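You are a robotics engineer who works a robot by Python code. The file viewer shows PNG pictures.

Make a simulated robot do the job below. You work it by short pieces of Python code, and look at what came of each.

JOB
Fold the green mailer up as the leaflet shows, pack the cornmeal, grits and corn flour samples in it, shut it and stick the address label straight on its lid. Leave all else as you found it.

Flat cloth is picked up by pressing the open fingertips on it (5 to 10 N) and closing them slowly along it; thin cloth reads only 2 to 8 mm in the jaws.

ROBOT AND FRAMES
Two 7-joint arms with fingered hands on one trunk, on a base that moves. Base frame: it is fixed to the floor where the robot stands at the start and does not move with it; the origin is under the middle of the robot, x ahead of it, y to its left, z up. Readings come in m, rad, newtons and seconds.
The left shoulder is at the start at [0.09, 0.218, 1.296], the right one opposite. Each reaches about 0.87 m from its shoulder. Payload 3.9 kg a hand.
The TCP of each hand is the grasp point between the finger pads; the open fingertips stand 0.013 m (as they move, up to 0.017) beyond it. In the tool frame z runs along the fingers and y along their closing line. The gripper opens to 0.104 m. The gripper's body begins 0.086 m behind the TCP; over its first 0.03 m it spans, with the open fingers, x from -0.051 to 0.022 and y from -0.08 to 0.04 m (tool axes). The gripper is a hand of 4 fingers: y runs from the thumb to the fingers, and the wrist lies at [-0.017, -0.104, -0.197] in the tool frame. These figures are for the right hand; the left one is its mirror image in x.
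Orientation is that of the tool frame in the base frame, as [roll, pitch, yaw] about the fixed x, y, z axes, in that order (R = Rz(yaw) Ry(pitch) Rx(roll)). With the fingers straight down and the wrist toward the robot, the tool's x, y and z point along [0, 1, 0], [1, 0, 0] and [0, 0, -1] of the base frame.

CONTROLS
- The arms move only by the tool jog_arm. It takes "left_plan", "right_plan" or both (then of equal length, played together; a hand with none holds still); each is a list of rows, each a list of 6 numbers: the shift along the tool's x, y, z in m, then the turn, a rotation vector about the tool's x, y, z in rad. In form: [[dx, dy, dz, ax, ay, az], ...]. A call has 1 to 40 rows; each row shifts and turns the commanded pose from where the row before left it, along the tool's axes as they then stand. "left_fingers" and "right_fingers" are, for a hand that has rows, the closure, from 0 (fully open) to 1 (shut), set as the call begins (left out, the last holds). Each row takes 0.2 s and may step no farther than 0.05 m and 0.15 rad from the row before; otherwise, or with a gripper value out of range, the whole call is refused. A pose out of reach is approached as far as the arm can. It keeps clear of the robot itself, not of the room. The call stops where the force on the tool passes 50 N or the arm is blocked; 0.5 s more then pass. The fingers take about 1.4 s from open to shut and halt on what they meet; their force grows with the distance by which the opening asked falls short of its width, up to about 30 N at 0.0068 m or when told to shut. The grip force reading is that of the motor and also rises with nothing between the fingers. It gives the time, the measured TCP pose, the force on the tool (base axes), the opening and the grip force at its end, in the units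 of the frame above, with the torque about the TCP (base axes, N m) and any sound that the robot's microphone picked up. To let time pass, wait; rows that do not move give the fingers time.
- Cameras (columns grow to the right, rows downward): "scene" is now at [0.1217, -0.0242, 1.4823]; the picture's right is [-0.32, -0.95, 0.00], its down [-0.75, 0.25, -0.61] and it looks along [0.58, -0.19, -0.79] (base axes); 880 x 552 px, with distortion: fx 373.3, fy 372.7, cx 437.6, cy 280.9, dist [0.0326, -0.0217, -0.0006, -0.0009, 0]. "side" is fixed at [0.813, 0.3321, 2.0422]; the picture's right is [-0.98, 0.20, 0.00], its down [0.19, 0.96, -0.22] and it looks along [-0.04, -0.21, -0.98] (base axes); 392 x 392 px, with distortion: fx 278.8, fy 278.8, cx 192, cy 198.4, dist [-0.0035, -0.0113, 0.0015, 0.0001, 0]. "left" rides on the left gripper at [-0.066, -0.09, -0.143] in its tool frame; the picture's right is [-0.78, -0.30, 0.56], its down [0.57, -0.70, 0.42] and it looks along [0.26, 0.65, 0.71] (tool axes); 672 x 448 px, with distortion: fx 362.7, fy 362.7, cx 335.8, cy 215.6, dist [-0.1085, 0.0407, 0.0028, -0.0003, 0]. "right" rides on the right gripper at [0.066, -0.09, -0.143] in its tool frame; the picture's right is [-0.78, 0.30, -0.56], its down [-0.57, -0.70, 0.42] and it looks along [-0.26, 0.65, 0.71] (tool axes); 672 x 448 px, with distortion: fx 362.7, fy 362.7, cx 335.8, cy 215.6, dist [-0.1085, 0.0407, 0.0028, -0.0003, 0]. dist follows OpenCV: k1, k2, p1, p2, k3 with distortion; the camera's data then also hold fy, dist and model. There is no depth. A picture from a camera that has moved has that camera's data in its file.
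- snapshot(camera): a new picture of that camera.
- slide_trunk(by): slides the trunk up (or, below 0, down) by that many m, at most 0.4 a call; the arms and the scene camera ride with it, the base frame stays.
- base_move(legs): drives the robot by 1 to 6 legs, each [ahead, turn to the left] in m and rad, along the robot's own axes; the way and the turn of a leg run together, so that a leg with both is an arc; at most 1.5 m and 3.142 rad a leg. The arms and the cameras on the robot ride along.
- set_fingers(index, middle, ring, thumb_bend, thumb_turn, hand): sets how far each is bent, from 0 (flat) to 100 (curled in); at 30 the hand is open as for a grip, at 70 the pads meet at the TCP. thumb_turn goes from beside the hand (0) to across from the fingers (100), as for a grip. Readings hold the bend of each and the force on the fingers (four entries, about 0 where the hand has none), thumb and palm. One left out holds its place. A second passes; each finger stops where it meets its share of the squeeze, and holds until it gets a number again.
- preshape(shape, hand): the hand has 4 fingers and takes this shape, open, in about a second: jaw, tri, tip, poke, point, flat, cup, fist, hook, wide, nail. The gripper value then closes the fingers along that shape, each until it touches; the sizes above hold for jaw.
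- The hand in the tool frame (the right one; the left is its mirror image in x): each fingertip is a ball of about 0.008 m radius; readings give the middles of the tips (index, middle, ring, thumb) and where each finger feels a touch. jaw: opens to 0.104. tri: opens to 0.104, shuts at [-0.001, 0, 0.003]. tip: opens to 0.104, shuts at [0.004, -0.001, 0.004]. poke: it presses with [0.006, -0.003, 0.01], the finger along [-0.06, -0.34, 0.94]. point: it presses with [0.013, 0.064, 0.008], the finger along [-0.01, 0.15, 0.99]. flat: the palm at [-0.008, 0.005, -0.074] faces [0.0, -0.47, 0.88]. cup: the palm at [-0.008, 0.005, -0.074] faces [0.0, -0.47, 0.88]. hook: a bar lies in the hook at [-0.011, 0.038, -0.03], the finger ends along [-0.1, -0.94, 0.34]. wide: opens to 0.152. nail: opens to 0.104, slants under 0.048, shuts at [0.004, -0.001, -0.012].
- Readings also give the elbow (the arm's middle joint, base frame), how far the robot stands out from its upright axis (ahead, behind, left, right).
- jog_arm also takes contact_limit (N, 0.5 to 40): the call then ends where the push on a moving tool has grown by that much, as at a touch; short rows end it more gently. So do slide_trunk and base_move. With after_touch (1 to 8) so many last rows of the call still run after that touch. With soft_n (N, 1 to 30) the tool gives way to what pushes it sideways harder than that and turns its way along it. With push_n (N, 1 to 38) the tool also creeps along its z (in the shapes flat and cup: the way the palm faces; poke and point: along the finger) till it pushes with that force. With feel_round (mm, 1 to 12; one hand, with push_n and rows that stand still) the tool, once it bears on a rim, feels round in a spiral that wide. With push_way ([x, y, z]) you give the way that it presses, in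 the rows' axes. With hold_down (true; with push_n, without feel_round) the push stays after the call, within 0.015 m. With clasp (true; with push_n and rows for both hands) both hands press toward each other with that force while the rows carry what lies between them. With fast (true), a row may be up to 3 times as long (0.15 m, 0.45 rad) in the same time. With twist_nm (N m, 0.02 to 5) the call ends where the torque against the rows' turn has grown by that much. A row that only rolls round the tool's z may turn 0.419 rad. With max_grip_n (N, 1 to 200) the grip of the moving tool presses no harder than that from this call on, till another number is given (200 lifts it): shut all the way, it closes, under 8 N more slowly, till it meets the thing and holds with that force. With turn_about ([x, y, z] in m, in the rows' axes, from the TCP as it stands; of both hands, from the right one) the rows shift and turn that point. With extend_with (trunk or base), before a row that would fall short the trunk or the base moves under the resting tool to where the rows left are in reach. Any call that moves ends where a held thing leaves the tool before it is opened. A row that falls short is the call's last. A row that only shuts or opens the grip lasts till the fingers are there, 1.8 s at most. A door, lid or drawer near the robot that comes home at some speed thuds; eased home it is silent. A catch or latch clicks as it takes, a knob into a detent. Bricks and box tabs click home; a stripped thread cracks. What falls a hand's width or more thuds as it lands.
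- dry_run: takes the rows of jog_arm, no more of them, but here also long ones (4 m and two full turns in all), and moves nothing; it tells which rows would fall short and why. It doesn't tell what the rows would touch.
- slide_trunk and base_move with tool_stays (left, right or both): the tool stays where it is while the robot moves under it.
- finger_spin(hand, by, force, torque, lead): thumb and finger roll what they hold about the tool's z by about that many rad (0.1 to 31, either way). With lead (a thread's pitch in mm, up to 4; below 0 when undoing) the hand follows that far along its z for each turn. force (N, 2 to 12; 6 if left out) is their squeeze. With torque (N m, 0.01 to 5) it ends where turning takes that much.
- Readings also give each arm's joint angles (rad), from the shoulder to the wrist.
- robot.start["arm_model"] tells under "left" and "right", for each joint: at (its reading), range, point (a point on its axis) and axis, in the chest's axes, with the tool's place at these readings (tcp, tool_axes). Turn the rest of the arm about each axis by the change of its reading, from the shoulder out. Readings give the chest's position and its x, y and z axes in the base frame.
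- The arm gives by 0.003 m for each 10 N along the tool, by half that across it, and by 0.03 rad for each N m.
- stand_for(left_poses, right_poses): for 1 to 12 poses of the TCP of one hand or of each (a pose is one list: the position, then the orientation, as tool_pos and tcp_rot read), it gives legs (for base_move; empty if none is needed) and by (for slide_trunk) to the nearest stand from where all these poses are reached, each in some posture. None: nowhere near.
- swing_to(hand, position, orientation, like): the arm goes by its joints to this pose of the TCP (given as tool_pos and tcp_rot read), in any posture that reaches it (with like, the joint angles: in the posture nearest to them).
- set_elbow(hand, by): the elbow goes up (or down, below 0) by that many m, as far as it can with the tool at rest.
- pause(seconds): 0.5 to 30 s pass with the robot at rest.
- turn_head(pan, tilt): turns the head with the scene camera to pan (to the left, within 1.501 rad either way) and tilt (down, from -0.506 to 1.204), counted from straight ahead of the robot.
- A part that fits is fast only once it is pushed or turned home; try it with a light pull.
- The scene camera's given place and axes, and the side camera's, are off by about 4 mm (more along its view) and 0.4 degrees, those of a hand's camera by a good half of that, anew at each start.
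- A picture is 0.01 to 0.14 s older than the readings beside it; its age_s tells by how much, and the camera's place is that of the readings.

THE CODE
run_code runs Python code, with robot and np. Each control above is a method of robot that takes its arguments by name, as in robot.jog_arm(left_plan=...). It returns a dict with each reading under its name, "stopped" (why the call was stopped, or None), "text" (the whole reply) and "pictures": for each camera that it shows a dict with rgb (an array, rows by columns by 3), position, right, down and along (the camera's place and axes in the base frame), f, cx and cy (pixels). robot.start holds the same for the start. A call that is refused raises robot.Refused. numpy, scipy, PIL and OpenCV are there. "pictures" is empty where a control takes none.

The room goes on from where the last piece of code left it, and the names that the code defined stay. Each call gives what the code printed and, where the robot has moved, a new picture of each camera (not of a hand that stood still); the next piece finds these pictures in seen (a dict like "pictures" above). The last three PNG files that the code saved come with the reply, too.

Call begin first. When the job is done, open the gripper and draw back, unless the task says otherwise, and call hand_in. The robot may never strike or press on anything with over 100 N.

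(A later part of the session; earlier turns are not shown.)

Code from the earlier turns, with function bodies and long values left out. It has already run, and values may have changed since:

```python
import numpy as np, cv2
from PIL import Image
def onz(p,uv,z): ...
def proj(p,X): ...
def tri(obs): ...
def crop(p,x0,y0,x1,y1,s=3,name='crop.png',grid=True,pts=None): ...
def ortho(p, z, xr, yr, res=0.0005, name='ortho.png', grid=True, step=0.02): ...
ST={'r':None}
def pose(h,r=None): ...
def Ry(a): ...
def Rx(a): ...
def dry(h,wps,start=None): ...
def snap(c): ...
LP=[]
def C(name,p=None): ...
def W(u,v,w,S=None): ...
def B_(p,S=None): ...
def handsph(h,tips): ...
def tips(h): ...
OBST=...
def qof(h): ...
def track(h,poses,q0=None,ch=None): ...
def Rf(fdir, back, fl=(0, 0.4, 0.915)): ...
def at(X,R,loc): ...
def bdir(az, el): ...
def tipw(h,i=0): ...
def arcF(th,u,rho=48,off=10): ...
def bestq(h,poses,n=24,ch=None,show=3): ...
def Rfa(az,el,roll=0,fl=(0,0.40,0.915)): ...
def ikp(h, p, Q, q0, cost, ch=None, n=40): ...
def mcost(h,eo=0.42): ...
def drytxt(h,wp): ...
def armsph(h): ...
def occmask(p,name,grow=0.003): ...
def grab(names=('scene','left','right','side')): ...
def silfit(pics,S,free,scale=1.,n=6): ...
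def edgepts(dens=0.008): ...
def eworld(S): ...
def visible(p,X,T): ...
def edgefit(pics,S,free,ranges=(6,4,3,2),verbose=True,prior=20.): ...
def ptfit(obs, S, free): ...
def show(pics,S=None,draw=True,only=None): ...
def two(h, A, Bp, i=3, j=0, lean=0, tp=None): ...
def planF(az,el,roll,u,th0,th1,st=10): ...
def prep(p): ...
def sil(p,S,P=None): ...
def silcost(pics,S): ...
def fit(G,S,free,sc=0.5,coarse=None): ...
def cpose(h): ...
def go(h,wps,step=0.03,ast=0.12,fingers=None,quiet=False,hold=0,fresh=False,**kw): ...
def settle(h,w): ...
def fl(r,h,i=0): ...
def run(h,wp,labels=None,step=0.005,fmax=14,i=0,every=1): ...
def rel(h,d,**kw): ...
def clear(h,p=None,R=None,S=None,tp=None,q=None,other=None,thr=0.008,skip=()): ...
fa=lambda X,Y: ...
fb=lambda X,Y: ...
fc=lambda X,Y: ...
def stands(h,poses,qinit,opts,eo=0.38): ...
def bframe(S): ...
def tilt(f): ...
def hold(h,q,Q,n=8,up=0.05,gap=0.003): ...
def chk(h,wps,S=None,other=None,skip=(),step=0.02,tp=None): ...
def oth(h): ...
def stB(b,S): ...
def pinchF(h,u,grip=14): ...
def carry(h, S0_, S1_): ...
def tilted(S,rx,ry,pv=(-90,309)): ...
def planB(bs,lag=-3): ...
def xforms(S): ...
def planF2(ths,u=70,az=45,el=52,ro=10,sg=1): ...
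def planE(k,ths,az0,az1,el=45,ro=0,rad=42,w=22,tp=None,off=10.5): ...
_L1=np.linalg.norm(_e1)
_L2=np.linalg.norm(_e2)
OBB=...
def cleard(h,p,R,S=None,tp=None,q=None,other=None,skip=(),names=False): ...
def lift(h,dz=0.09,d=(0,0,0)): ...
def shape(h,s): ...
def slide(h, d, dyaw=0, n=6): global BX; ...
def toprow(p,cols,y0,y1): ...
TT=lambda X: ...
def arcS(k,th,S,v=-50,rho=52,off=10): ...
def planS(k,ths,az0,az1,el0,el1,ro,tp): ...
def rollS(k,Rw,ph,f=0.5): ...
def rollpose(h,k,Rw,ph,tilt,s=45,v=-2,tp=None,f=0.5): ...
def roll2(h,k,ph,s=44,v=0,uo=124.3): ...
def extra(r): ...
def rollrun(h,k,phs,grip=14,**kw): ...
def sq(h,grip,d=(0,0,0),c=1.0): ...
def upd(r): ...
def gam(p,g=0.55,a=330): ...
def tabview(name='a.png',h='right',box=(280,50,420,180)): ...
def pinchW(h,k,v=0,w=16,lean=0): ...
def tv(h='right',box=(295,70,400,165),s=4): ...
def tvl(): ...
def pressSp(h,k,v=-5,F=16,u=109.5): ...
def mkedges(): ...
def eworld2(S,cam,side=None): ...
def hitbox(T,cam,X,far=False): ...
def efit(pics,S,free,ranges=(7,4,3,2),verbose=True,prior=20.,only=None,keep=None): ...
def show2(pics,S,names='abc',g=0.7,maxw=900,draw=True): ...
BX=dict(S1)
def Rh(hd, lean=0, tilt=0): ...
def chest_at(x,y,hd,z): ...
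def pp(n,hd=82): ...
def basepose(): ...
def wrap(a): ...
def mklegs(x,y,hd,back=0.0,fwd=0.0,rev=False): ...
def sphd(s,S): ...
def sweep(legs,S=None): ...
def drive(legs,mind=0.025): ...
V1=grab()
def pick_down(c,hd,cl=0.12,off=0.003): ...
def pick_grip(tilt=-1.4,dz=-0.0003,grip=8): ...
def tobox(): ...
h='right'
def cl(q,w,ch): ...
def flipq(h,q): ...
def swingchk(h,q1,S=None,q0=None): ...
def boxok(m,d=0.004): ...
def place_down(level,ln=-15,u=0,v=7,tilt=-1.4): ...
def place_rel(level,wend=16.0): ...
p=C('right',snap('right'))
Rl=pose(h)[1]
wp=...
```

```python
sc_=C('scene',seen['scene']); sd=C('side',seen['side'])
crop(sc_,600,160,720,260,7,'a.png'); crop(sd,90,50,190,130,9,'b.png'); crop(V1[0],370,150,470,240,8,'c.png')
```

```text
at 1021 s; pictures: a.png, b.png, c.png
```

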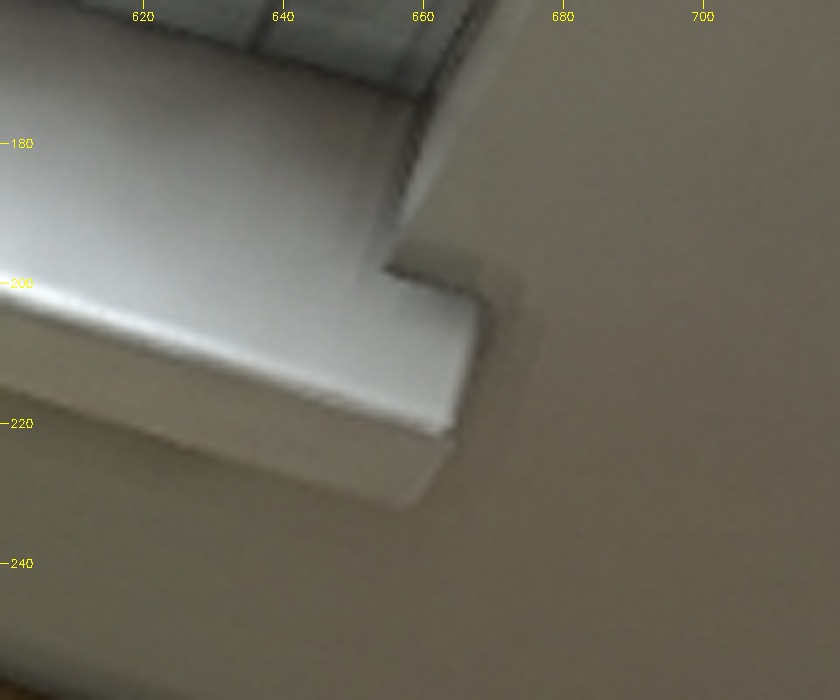

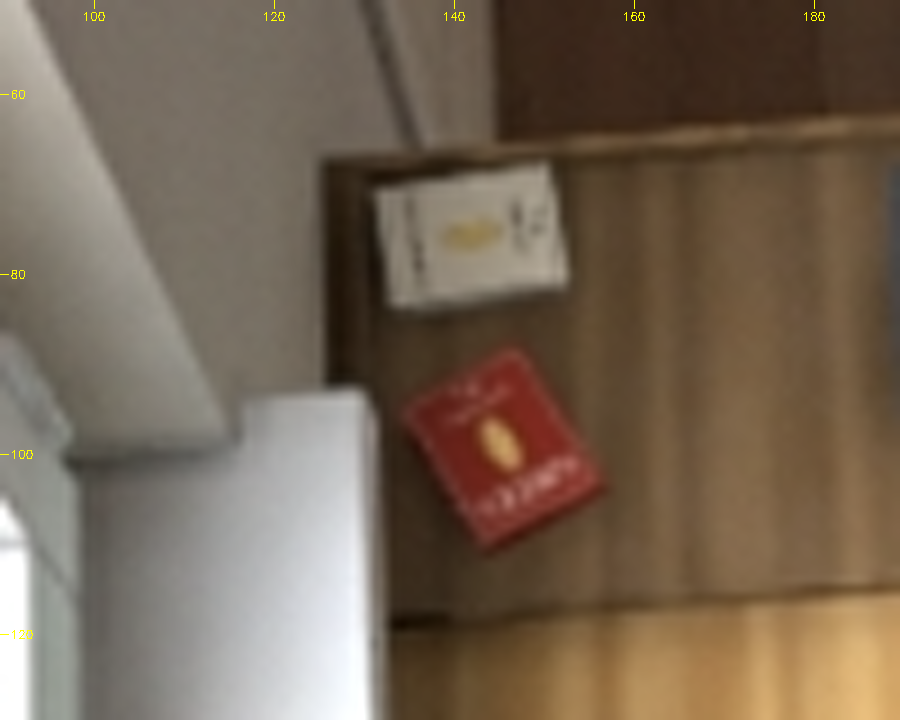

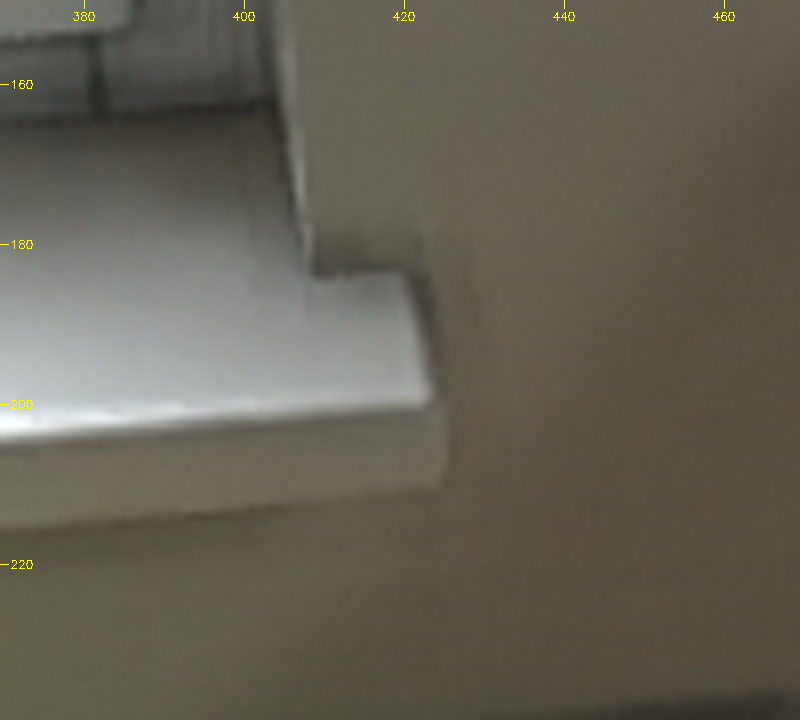

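```python
X,e=tri([(sc_,(664.5,221.5)),(sd,(130.3,92.7)),(V1[0],(424,200))]); print(X,TT(X),e)
print('grits',tri([ovp for ovp in [(sd,(145.2,99.0)),(sc_,tuple(proj(sc_,[0.8805,-0.464,0.823])[0]))]]))
print('flour',tri([(sd,(141.8,75.5)),(sc_,tuple(proj(sc_,[0.8755,-0.595,0.823])[0]))]))
Rl=pose(h)[1]
wp=[(W(200,-30,150),Rl),(np.array([0.76,-0.40,0.97]),Rh(60)),(np.array([0.845,-0.48,0.93]),Rh(19))]
m=chk(h,wp,BX,oth(h))
if boxok(m):
    go(h,wp,fresh=True); print(qof(h)); shape(h,'tri'); go(h,[cpose(h)],fingers=0.15,hold=5,quiet=True); print(tips(h))
    V2=grab(); ortho(V2[2],0.823,(0.78,0.98),(-0.68,-0.36),0.0004,'a.png')
```

```text
[ 0.9301 -0.4029  0.9815] [ 0.4221 -0.3571  0.1797] [array([-0.4,  0.2]), array([-0. , -0.1]), array([ 0.1, -0.2])]
grits (array([ 0.8815, -0.4643,  0.8218]), [array([-0., -0.]), array([-0.1,  0. ])])
flour (array([ 0.8767, -0.5961,  0.8221]), [array([0. , 0.1]), array([ 0.3, -0.1])])
chk right  | every row is in reach
t 1026.4 stopped: None
 right pos [0.8444, -0.4791, 0.9295] rot [-3.141, -0.005, 1.899] F [0.0, 1.0, 0.2] T [0.0, 0.0, 0.01] gap 0.0899 ff [0.1, 0.1, 0.0, 0.0, 0.0, 0.1]
  | right joints allow a turn about the tool's z of: [0.0, -2.094]
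[ 0.25   0.77   0.093  1.576 -2.292  1.237  3.011]
[[ 0.012   0.0525  0.003 ]
 [-0.0114  0.0515  0.0032]
 [-0.03   -0.0067 -0.0544]
 [ 0.0001 -0.0526  0.0021]]
at 1030 s; pictures: scene, right, side, a.png
```

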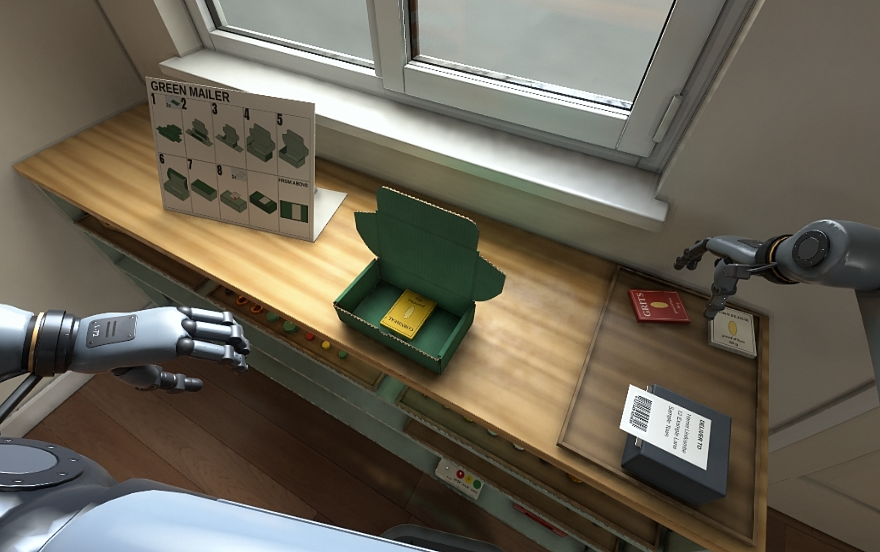

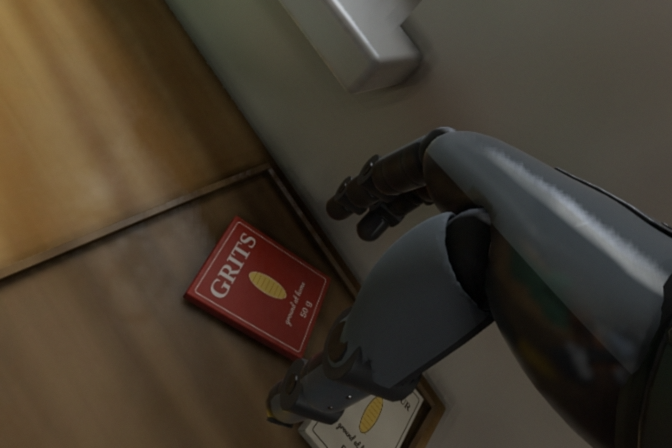

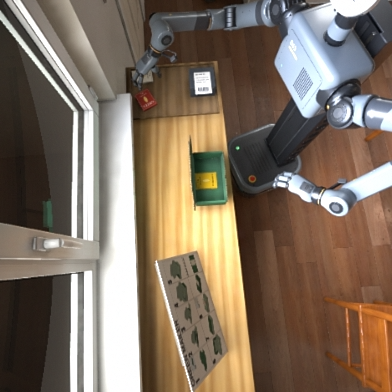

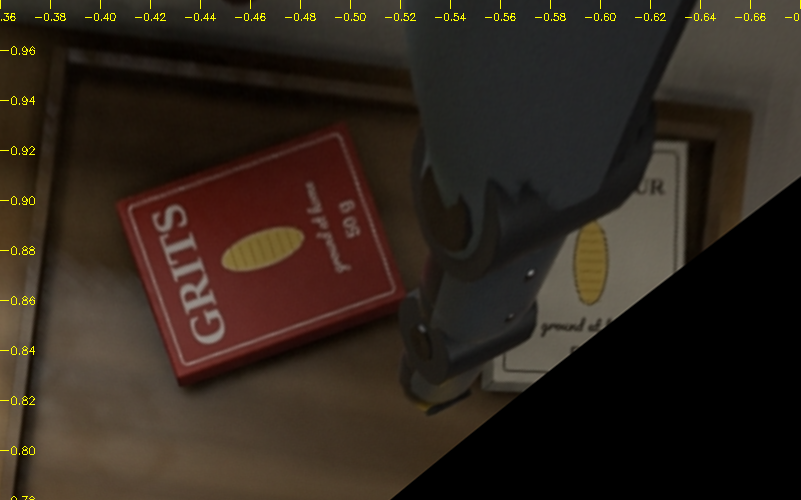

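```python
OBST['sill']=([0.418,-0.361,0.14],[0.7,1.3,0.183])
pk=pick_down((0.8804-0.002,-0.4648-0.0007),19,cl=0.15,off=0.0)
```

```text
chk right sill/idx2:23 tray/midT:20 | every row is in reach
tips [[0.9247, -0.4356, 0.8385], [0.9314, -0.4581, 0.8383], [0.8822, -0.4947, 0.8957], [0.8293, -0.4812, 0.839]]
stopped in row 13 (right hand): the force on the tool changed by as much as was asked; the commanded pose now lies on the row's line, as far along as the tool got [ 0.8779 -0.4635  0.8205] [0.7, -1.1, 0.5] [0.1, 1.0, 0.0, 0.0, 0.1, 0.1] [np.float64(0.8178), np.float64(0.8176), np.float64(0.8749), np.float64(0.8181)]
at 1036 s; pictures: scene, right, side
```

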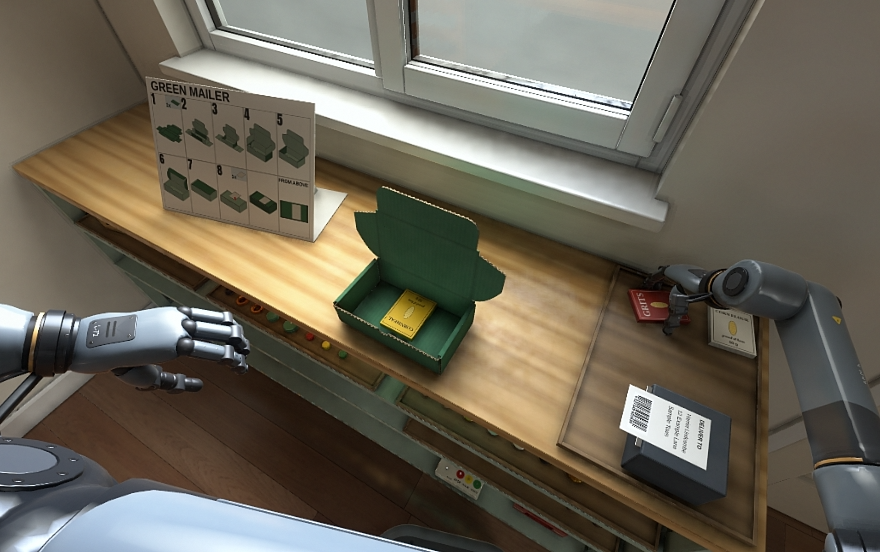

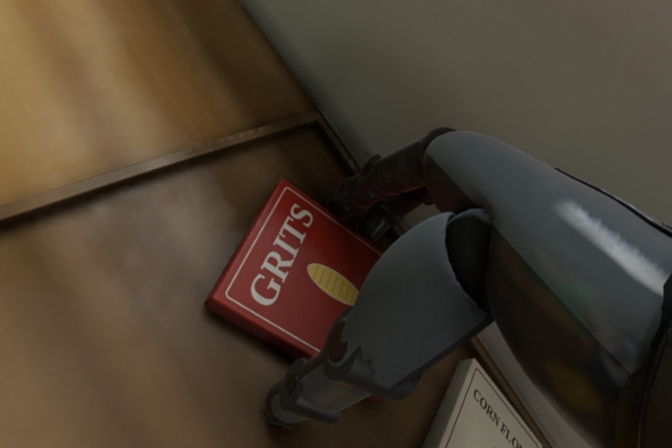

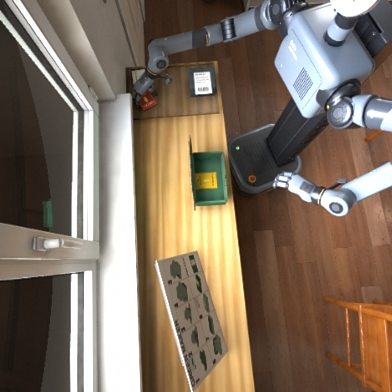

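```python
z0=pick_grip(tilt=0,dz=0.0006)
p,R=cpose(h)
if 0.066<ST['r']['right_finger_gap']<0.076:
    wp=[(p+[-0.05,-0.01,0.04],R),(np.array([0.76,-0.40,0.96]),Rh(55))]
    m=chk(h,wp,BX,oth(h))
    if m['sill'][0]>0.01 and m['disp'][0]>0.02: go(h,wp,step=0.02,ast=0.08)
```

```text
0.0715 [2.8, 4.0, 0.1, 0.0, 6.8, 0.0] [-0.3, 0.7, -0.6] [0.8173, 0.8171, 0.8855, 0.8177] [[0.0112, 0.0379, 0.0034], [-0.012, 0.0379, 0.0039], None, [-0.0001, -0.0375, 0.003]]
None 0.0715 [2.7, 4.0, 0.0, 0.1, 6.8, 0.1] [-0.12, -0.28, -0.4]
chk right smp/midT:23 | every row is in reach
t 1044.0 stopped: None
 right pos [0.7615, -0.4008, 0.9613] rot [-3.14, 0.0, 2.533] F [0.2, 0.7, -0.5] T [0.01, -0.02, 0.0] gap 0.0706 ff [2.9, 3.8, 0.0, 0.0, 6.8, 0.0]
  | right_touch: [[0.0112, 0.0381, 0.0041], [-0.0117, 0.0383, 0.0039], -, [-0.0008, -0.0369, 0.0032]]
  | right joints allow a turn about the tool's z of: [0.698, -5.76]
at 1044 s; pictures: scene, right, side
```

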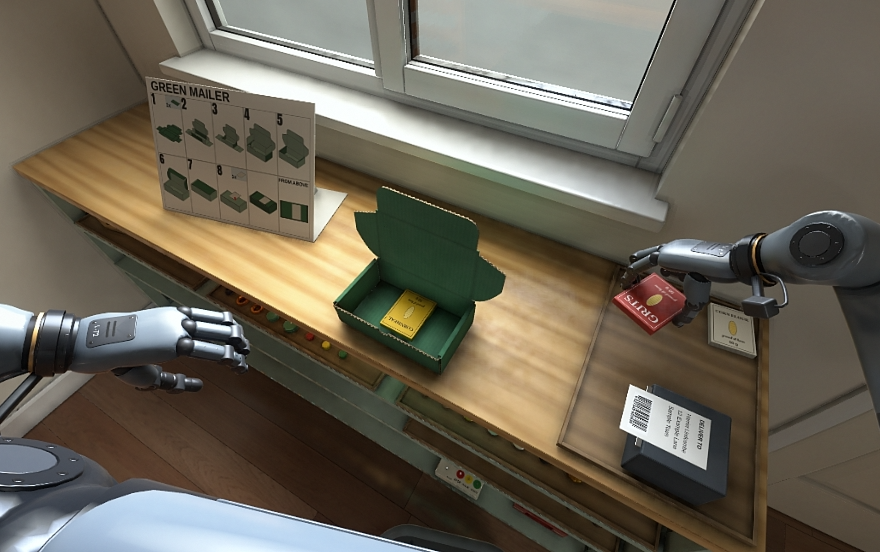

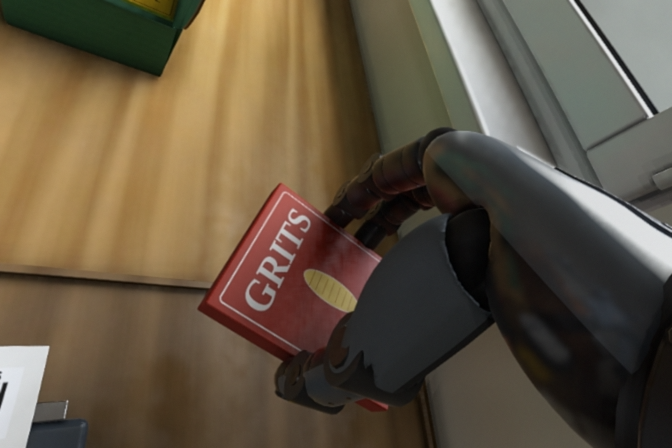

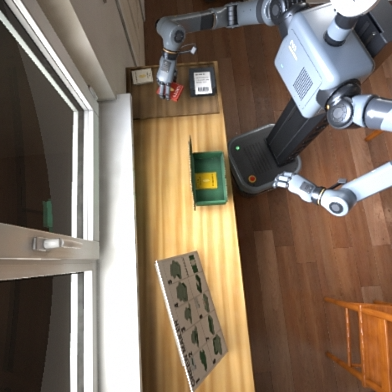

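```python
r=place_down(1,v=9.5,u=1,tilt=0)
if r: place_rel(1,wend=15.0)
```

```text
chk right  | every row is in reach
chk right  | every row is in reach
clear: 
None [ 0.4  9.7 30.2] [0.1, -0.4, 0.9] [2.4, 3.6, 0.1, 0.0, 6.4, 0.0]
None [ 0.9 10.3 27.7] [-0.1, 0.9, 1.0] [2.7, 3.7, 0.0, 0.0, 6.3, 0.0] [-43.7  -0.2  20.9]
0.0914 [0.1, 0.0, 0.0, 0.0, 0.0, 0.2] []
chk right  | every row is in reach
at 1061 s; pictures: scene, right, side
```

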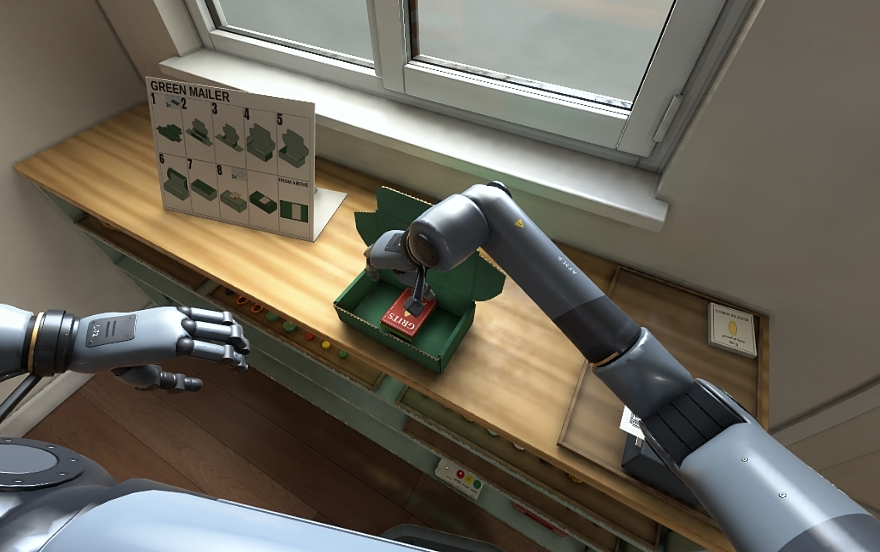

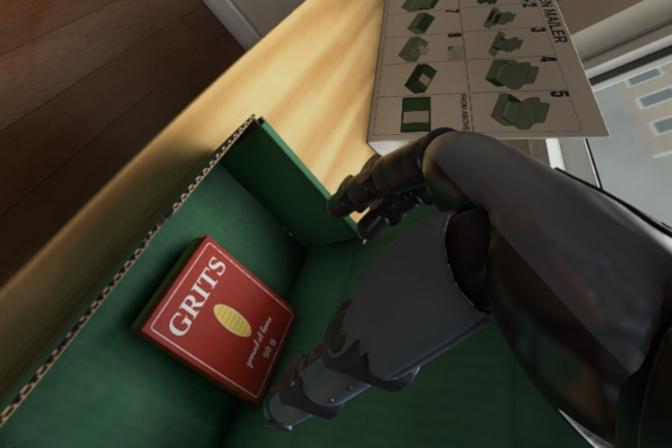

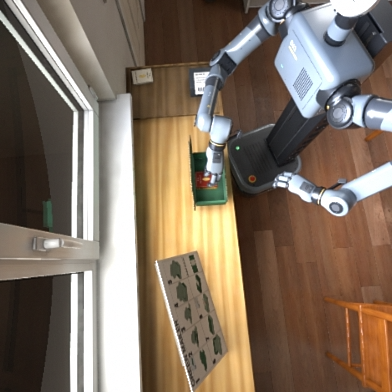

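```python
Rl=pose(h)[1]
wp=[(W(200,-30,150),Rl),(np.array([0.76,-0.44,0.97]),Rh(80)),(np.array([0.885,-0.61,0.93]),Rh(88.3))]
m=chk(h,wp+[(np.array([0.877,-0.596,0.84]),Rh(88.3))],BX,oth(h))
m=chk(h,wp,BX,oth(h))
if boxok(m):
    go(h,wp,fresh=True,fingers=0.0); print(qof(h))
    V3=grab(); ortho(gam(V3[2],0.6,300),0.8225,(0.78,0.98),(-0.70,-0.50),0.00025,'a.png')
```

```text
chk right wall/wrist:1 tray/thT:12 smp/midT:2 | right hand would fall short: row 3, 4 (row 3: joint 4 at its end (1 is at the shoulder); short by 0.012 m and 0.017 rad; the last pose is in reach with the trunk moved by -0.05 m; with extend_with the robot looks for a place from which the rows are in reach)
chk right wall/wrist:1 | right hand would fall short: row 3 (row 3: joint 4 at its end (1 is at the shoulder); short by 0.012 m and 0.017 rad; the last pose is in reach with the trunk moved by -0.05 m; with extend_with the robot looks for a place from which the rows are in reach)
at 1061 s; pictures: scene, side
```

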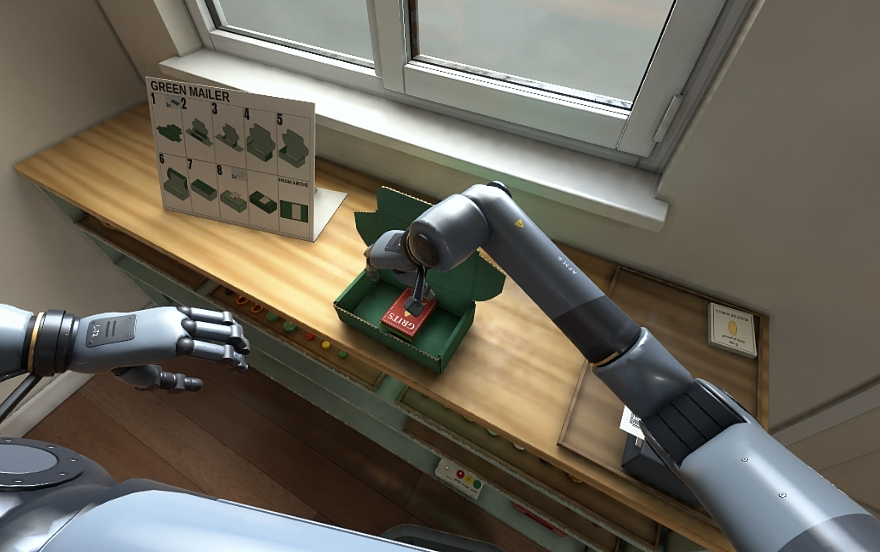

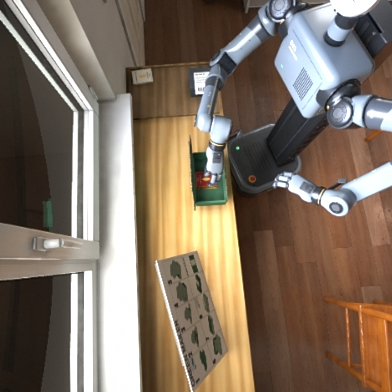

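```python
Rl=pose(h)[1]; Rf_=Rh(88.3)@Ry(-14)
wp=[(W(200,-30,150),Rl),(np.array([0.76,-0.44,0.97]),Rh(82)@Ry(-14)),(np.array([0.872,-0.615,0.92]),Rf_)]
m=chk(h,wp+[(np.array([0.877,-0.585,0.83]),Rf_)],BX,oth(h))
m=chk(h,wp,BX,oth(h))
if boxok(m):
    go(h,wp,fresh=True,fingers=0.0); print(qof(h))
    V3=grab(); ortho(gam(V3[2],0.6,300),0.8225,(0.78,0.98),(-0.70,-0.50),0.00025,'a.png')
```

```text
chk right tray/idxT:1 smp/idxT:-9 | every row is in reach
chk right  | every row is in reach
t 1066.3 stopped: None
 right pos [0.8726, -0.6138, 0.917] rot [3.139, 0.242, 3.115] F [-0.2, -0.4, -0.1] T [0.02, 0.04, -0.01] gap 0.0957 ff [0.1, 0.0, 0.0, 0.1, 0.0, 0.0]
  | right joints allow a turn about the tool's z of: [1.396, -0.524]
[ 0.588  0.967 -0.131  0.675 -1.545  1.489  1.164]
at 1067 s; pictures: scene, right, side, a.png
```

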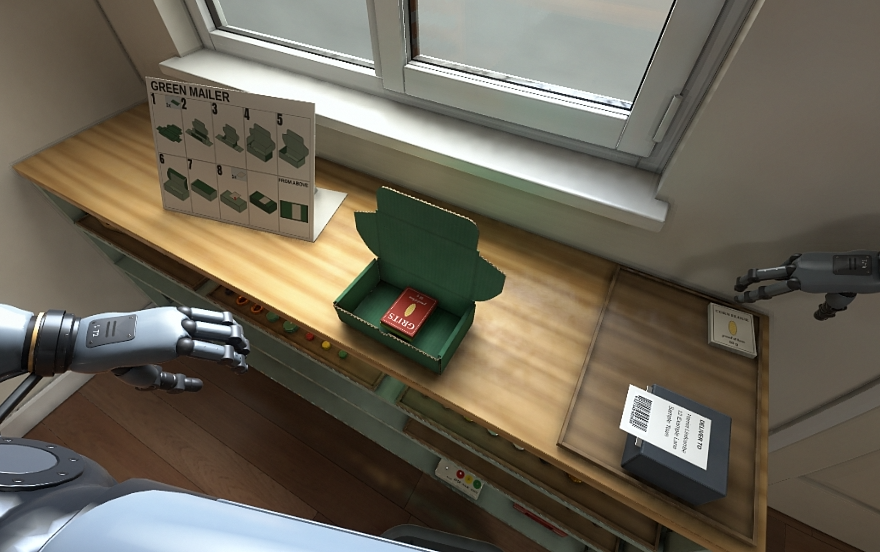

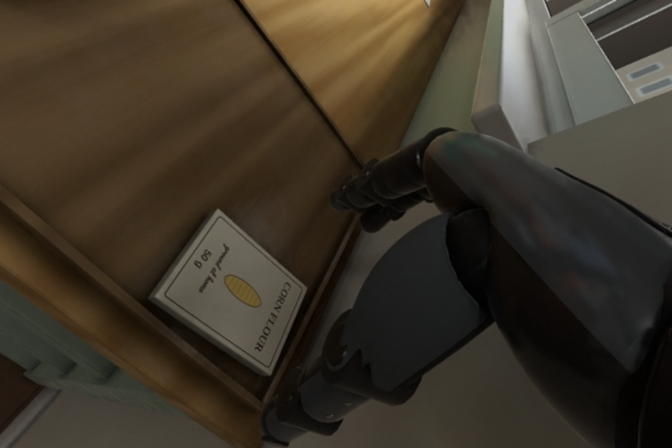

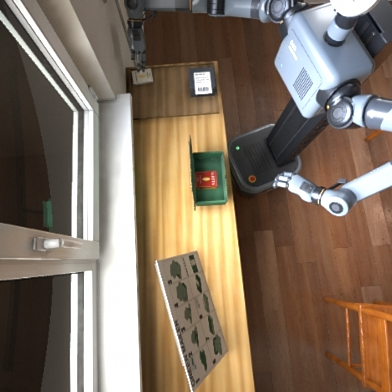

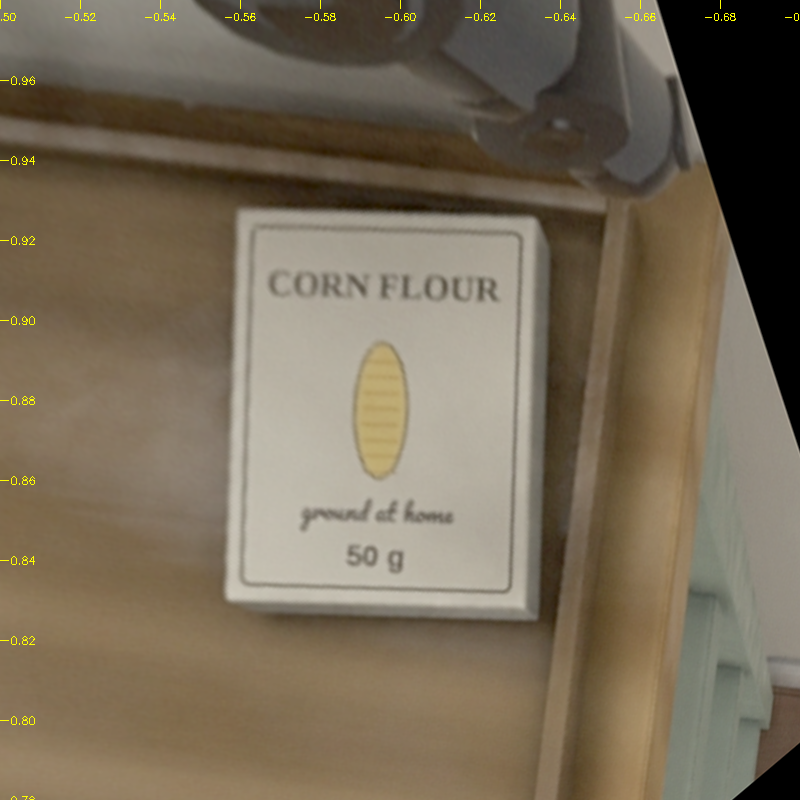

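```python
tp=tips(h); print(tp)
Rn=Rf_@Rx(-3)
w=at([0.876,-0.6455,0.826],Rn,tp[3])
print([ (w[0]+Rn@t).round(4).tolist() for t in tp])
ob=OBST.pop('smp'); m=chk(h,[(w[0]+[0,0,0.02],Rn)],BX,oth(h))
if m['ok']:
    go(h,[(w[0]+[0,0,0.02],Rn)],quiet=True); settle(h,(w[0]+[0,0,0.012],Rn))
    r=go(h,[(w[0]-[0,0,0.006],Rn)],step=0.001,contact_limit=1.5,quiet=True); print(r['stopped'],tipw(h,3),tipw(h,0),r['right_finger forces'],r.get('right_touch'))
```

```text
[[ 0.0124  0.0569  0.0025]
 [-0.0107  0.0589  0.0042]
 [-0.0304 -0.0072 -0.0542]
 [ 0.0003 -0.0601  0.0009]]
[[0.8666, -0.5282, 0.8275], [0.8895, -0.5268, 0.8315], [0.8933, -0.596, 0.8895], [0.876, -0.6455, 0.826]]
chk right tray/thT:22 | every row is in reach
stopped in row 18 (right hand): the force on the tool changed by as much as was asked; the commanded pose now lies on the row's line, as far along as the tool got [ 0.8799 -0.6488  0.822 ] [ 0.8706 -0.5315  0.8231] [0.0, 0.1, 0.0, 0.0, 1.3, 0.0] [None, None, None, [0.0025, -0.0608, 0.0079]]
at 1075 s; pictures: scene, right, side
```

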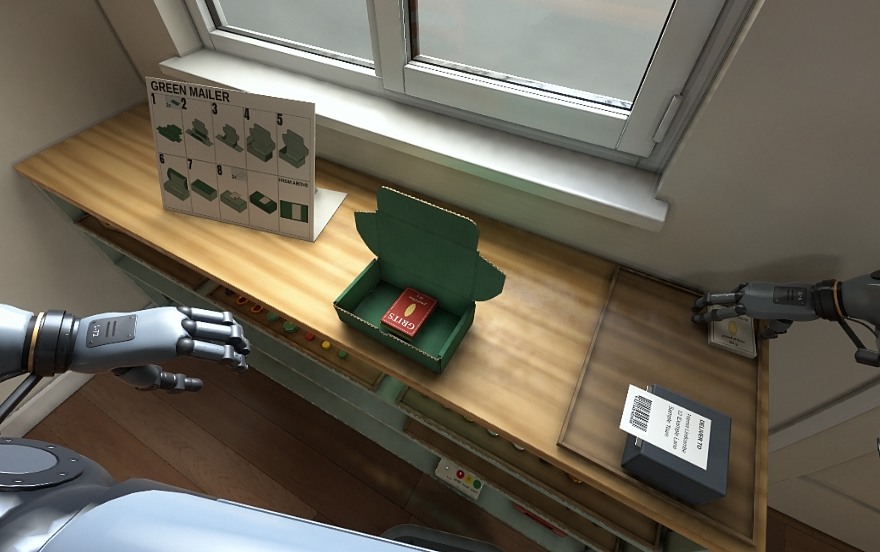

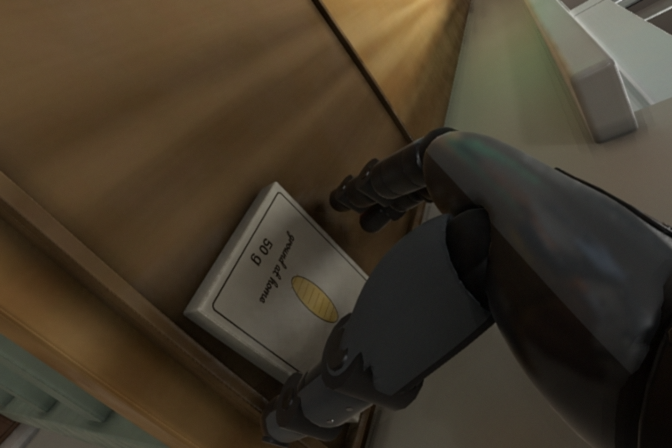

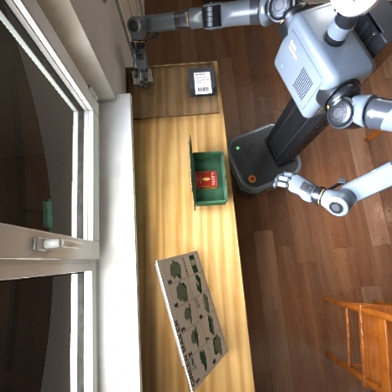

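```python
p,R=pose(h)
r=go(h,[(p+[-0.001,0,0.0012],R),(p+[-0.002,0.013,0.0012],R),(p+[-0.002,0.020,-0.0015],R),(p+[-0.002,0.036,-0.0015],R)],step=0.002,contact_limit=4,fresh=True,quiet=True); print(r['stopped'],tipw(h,3),r['right_finger forces'])
p,R=pose(h); r=go(h,[(p+[0,-0.004,0.0],R),(p+[-0.003,-0.02,0.08],R)],step=0.01,fresh=True,quiet=True)
V3=grab(('right',)); ortho(gam(V3[0],0.6,300),0.8235,(0.78,0.98),(-0.70,-0.50),0.00025,'a.png');
```

```text
None [ 0.8763 -0.6121  0.8192] [0.0, 0.0, 0.0, 0.0, 0.3, 0.0]
at 1084 s; pictures: scene, right, side, a.png
```

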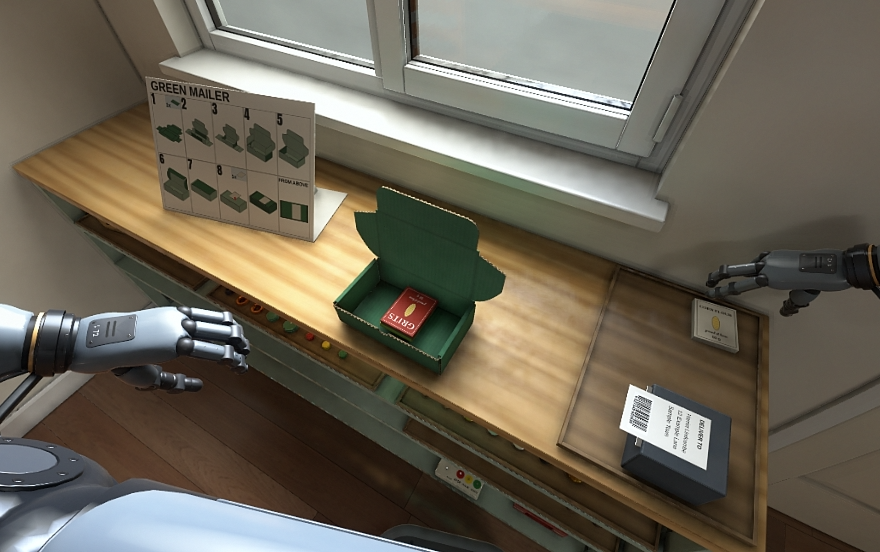

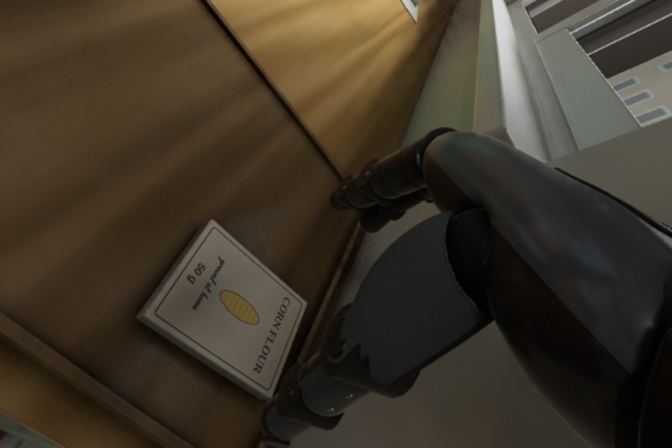

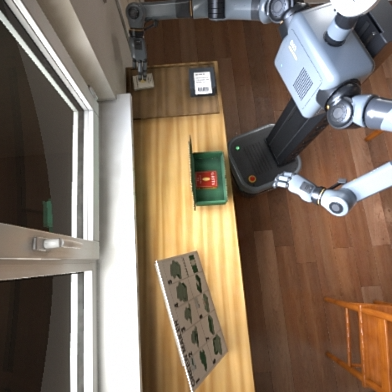

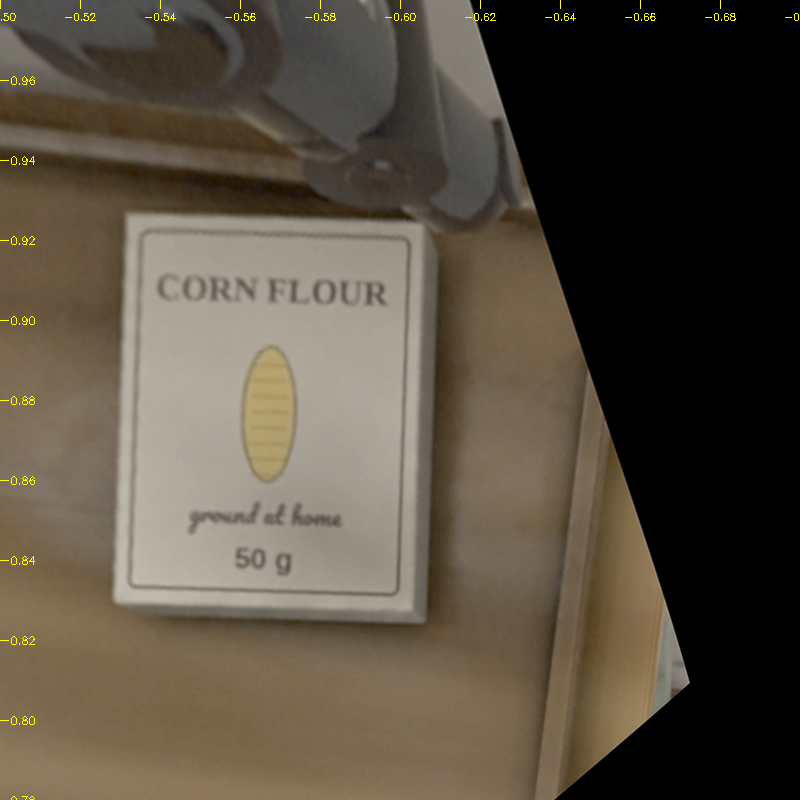

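```python
R=Rh(88.0)@Ry(-8)@Rx(-0.7); p=np.array([0.8768,-0.5673,0.8215])
go(h,[cpose(h)],fingers=0.13,hold=4,quiet=True)
m=chk(h,[(p+[0,0,0.05],R),(p+[0,0,0.025],R)],BX,oth(h))
if m['ok']:
    go(h,[(p+[0,0,0.05],R),(p+[0,0,0.024],R)],quiet=True,fresh=True); settle(h,(p+[0,0,0.022],R))
    print('tips',[tipw(h,i).round(4).tolist() for i in range(4)])
    r=go(h,[(p+[0,0,-0.006],R)],step=0.002,contact_limit=2,quiet=True); print(r['stopped'],pose(h)[0],r['right_finger forces'],[round(float(tipw(h,i)[2]),4) for i in range(4)])
    if tipw(h,0)[2]<0.8195: z0=pick_grip(tilt=0,dz=0.0004)
```

```text
chk right tray/idxT:15 | every row is in reach
tips [[0.8678, -0.5201, 0.8369], [0.8893, -0.5156, 0.8423], [0.8974, -0.5766, 0.9018], [0.8741, -0.6221, 0.8408]]
stopped in row 13 (right hand): the force on the tool changed by as much as was asked; the commanded pose now lies on the row's line, as far along as the tool got [ 0.8756 -0.568   0.8196] [0.1, 0.0, 0.0, 0.0, 0.1, 0.0] [0.8158, 0.818, 0.8775, 0.8167]
0.0713 [5.3, 3.1, 0.0, 0.0, 8.4, 0.0] [-0.6, -0.2, 1.8] [0.8168, 0.8194, 0.8887, 0.8175] [[0.0111, 0.0377, 0.0035], [-0.012, 0.0369, 0.0044], None, [0.0005, -0.038, 0.0042]]
None 0.072 [5.0, 2.9, 0.1, 0.0, 8.1, 0.1] [0.0, -0.09, -0.36]
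at 1096 s; pictures: scene, right, side
```

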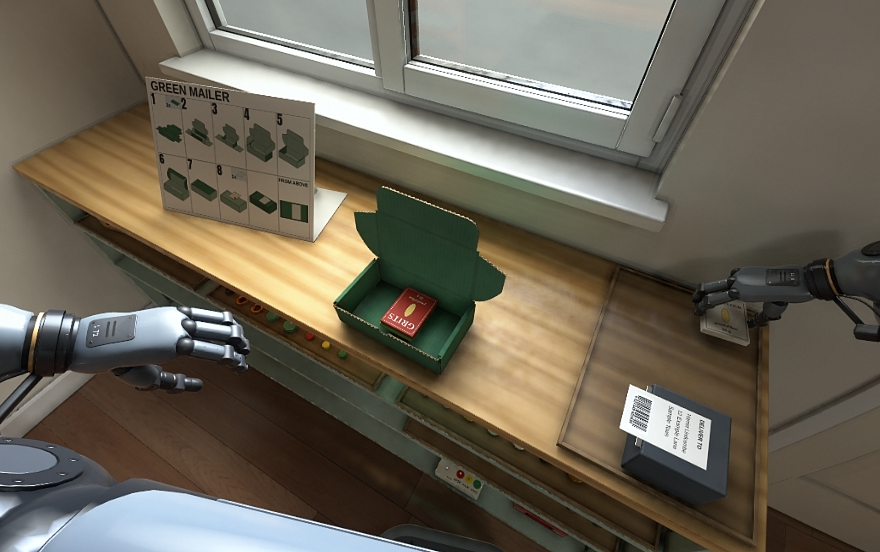

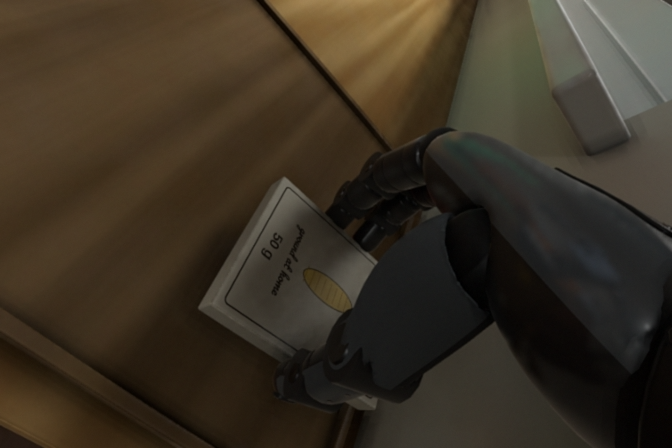

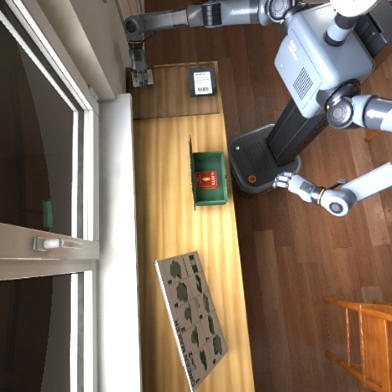

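```python
p,R=cpose(h)
wp=[(p+[-0.04,0.01,0.06],R),(np.array([0.75,-0.42,0.965]),Rh(82)@Ry(-12))]
if chk(h,wp,BX,oth(h))['ok']:
    go(h,wp,step=0.02,ast=0.08,quiet=True)
    r=place_down(2,v=8.5,u=0,tilt=-0.7)
    if r: place_rel(2,wend=13.5)
```

```text
chk right  | every row is in reach
chk right  | every row is in reach
chk right  | every row is in reach
clear: 
None [ 1.8  8.2 45.4] [0.5, -0.5, -1.1] [4.8, 2.7, 0.1, 0.0, 7.5, 0.1]
None [ 1.9  8.9 42.1] [0.2, 0.2, -0.5] [4.8, 2.7, 0.0, 0.1, 7.6, 0.1] [-40.9  -0.5  35.7]
0.0905 [0.1, 0.0, 0.1, 0.0, 0.0, 0.1] []
chk right  | every row is in reach
at 1116 s; pictures: scene, right, side
```

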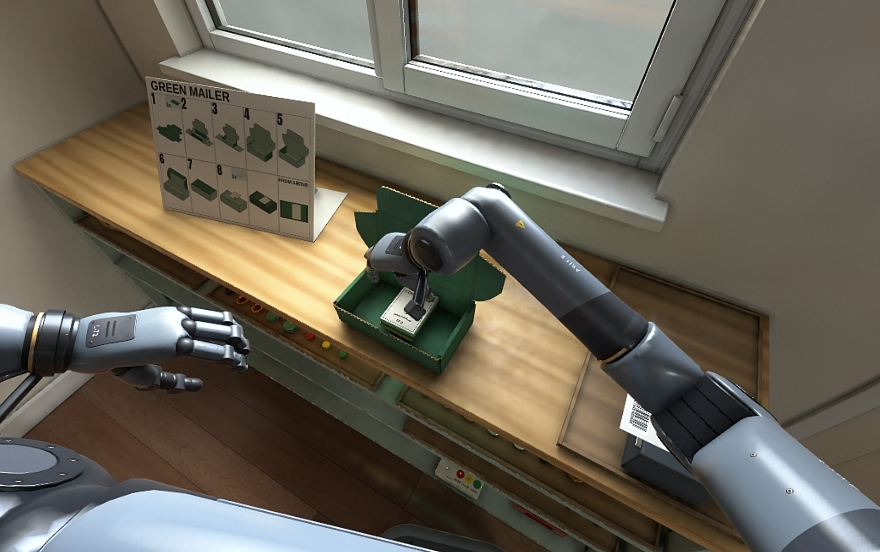

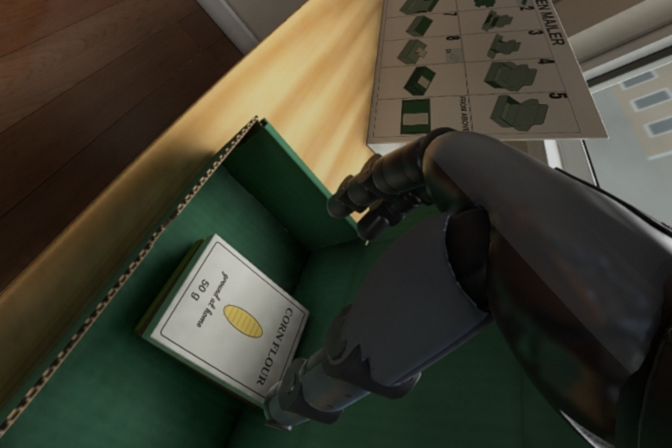

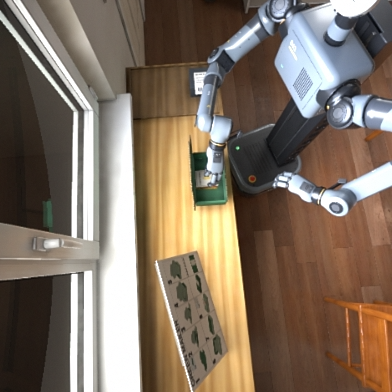

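```python
p=C('right',snap('right'))
print([B_(onz(p,uv,BX['z']+0.0425)).round(0).tolist() for uv in [(216,234),(309,313),(147,336)]])
_o,_R,_lo,_hi=OBB['leaf']
def leafview(p,name='a.png',res=0.0004):
    a=np.arange(0,_L1,res); b=np.arange(_L2,0,-res); A,Bb=np.meshgrid(a,b); X=_o+A.reshape(-1,1)*_R[:,0]+Bb.reshape(-1,1)*_R[:,1]
    uv=proj(p,X).astype(np.float32); im=cv2.remap(np.ascontiguousarray(p['rgb']),uv[:,0].reshape(A.shape),uv[:,1].reshape(A.shape),cv2.INTER_CUBIC)
    Image.fromarray(np.clip(im*1.5,0,255).astype(np.uint8)).save(name)
for i,q in enumerate(LP): leafview(C('left',q) if 'cal' not in q else q,'abc'[i]+'.png')
Rl=pose(h)[1]; wp=[(W(0,-30,150),Rl),(W(200,-70,190),Rh(82)@Rx(-17))]
if boxok(chk(h,wp,BX,oth(h))): go(h,wp,fresh=True,quiet=True)
```

```text
[[-30.0, -39.0, 42.0], [-31.0, 55.0, 42.0], [43.0, -40.0, 42.0]]
chk right  | every row is in reach
at 1118 s; pictures: scene, right, side, a.png, b.png, c.png
```

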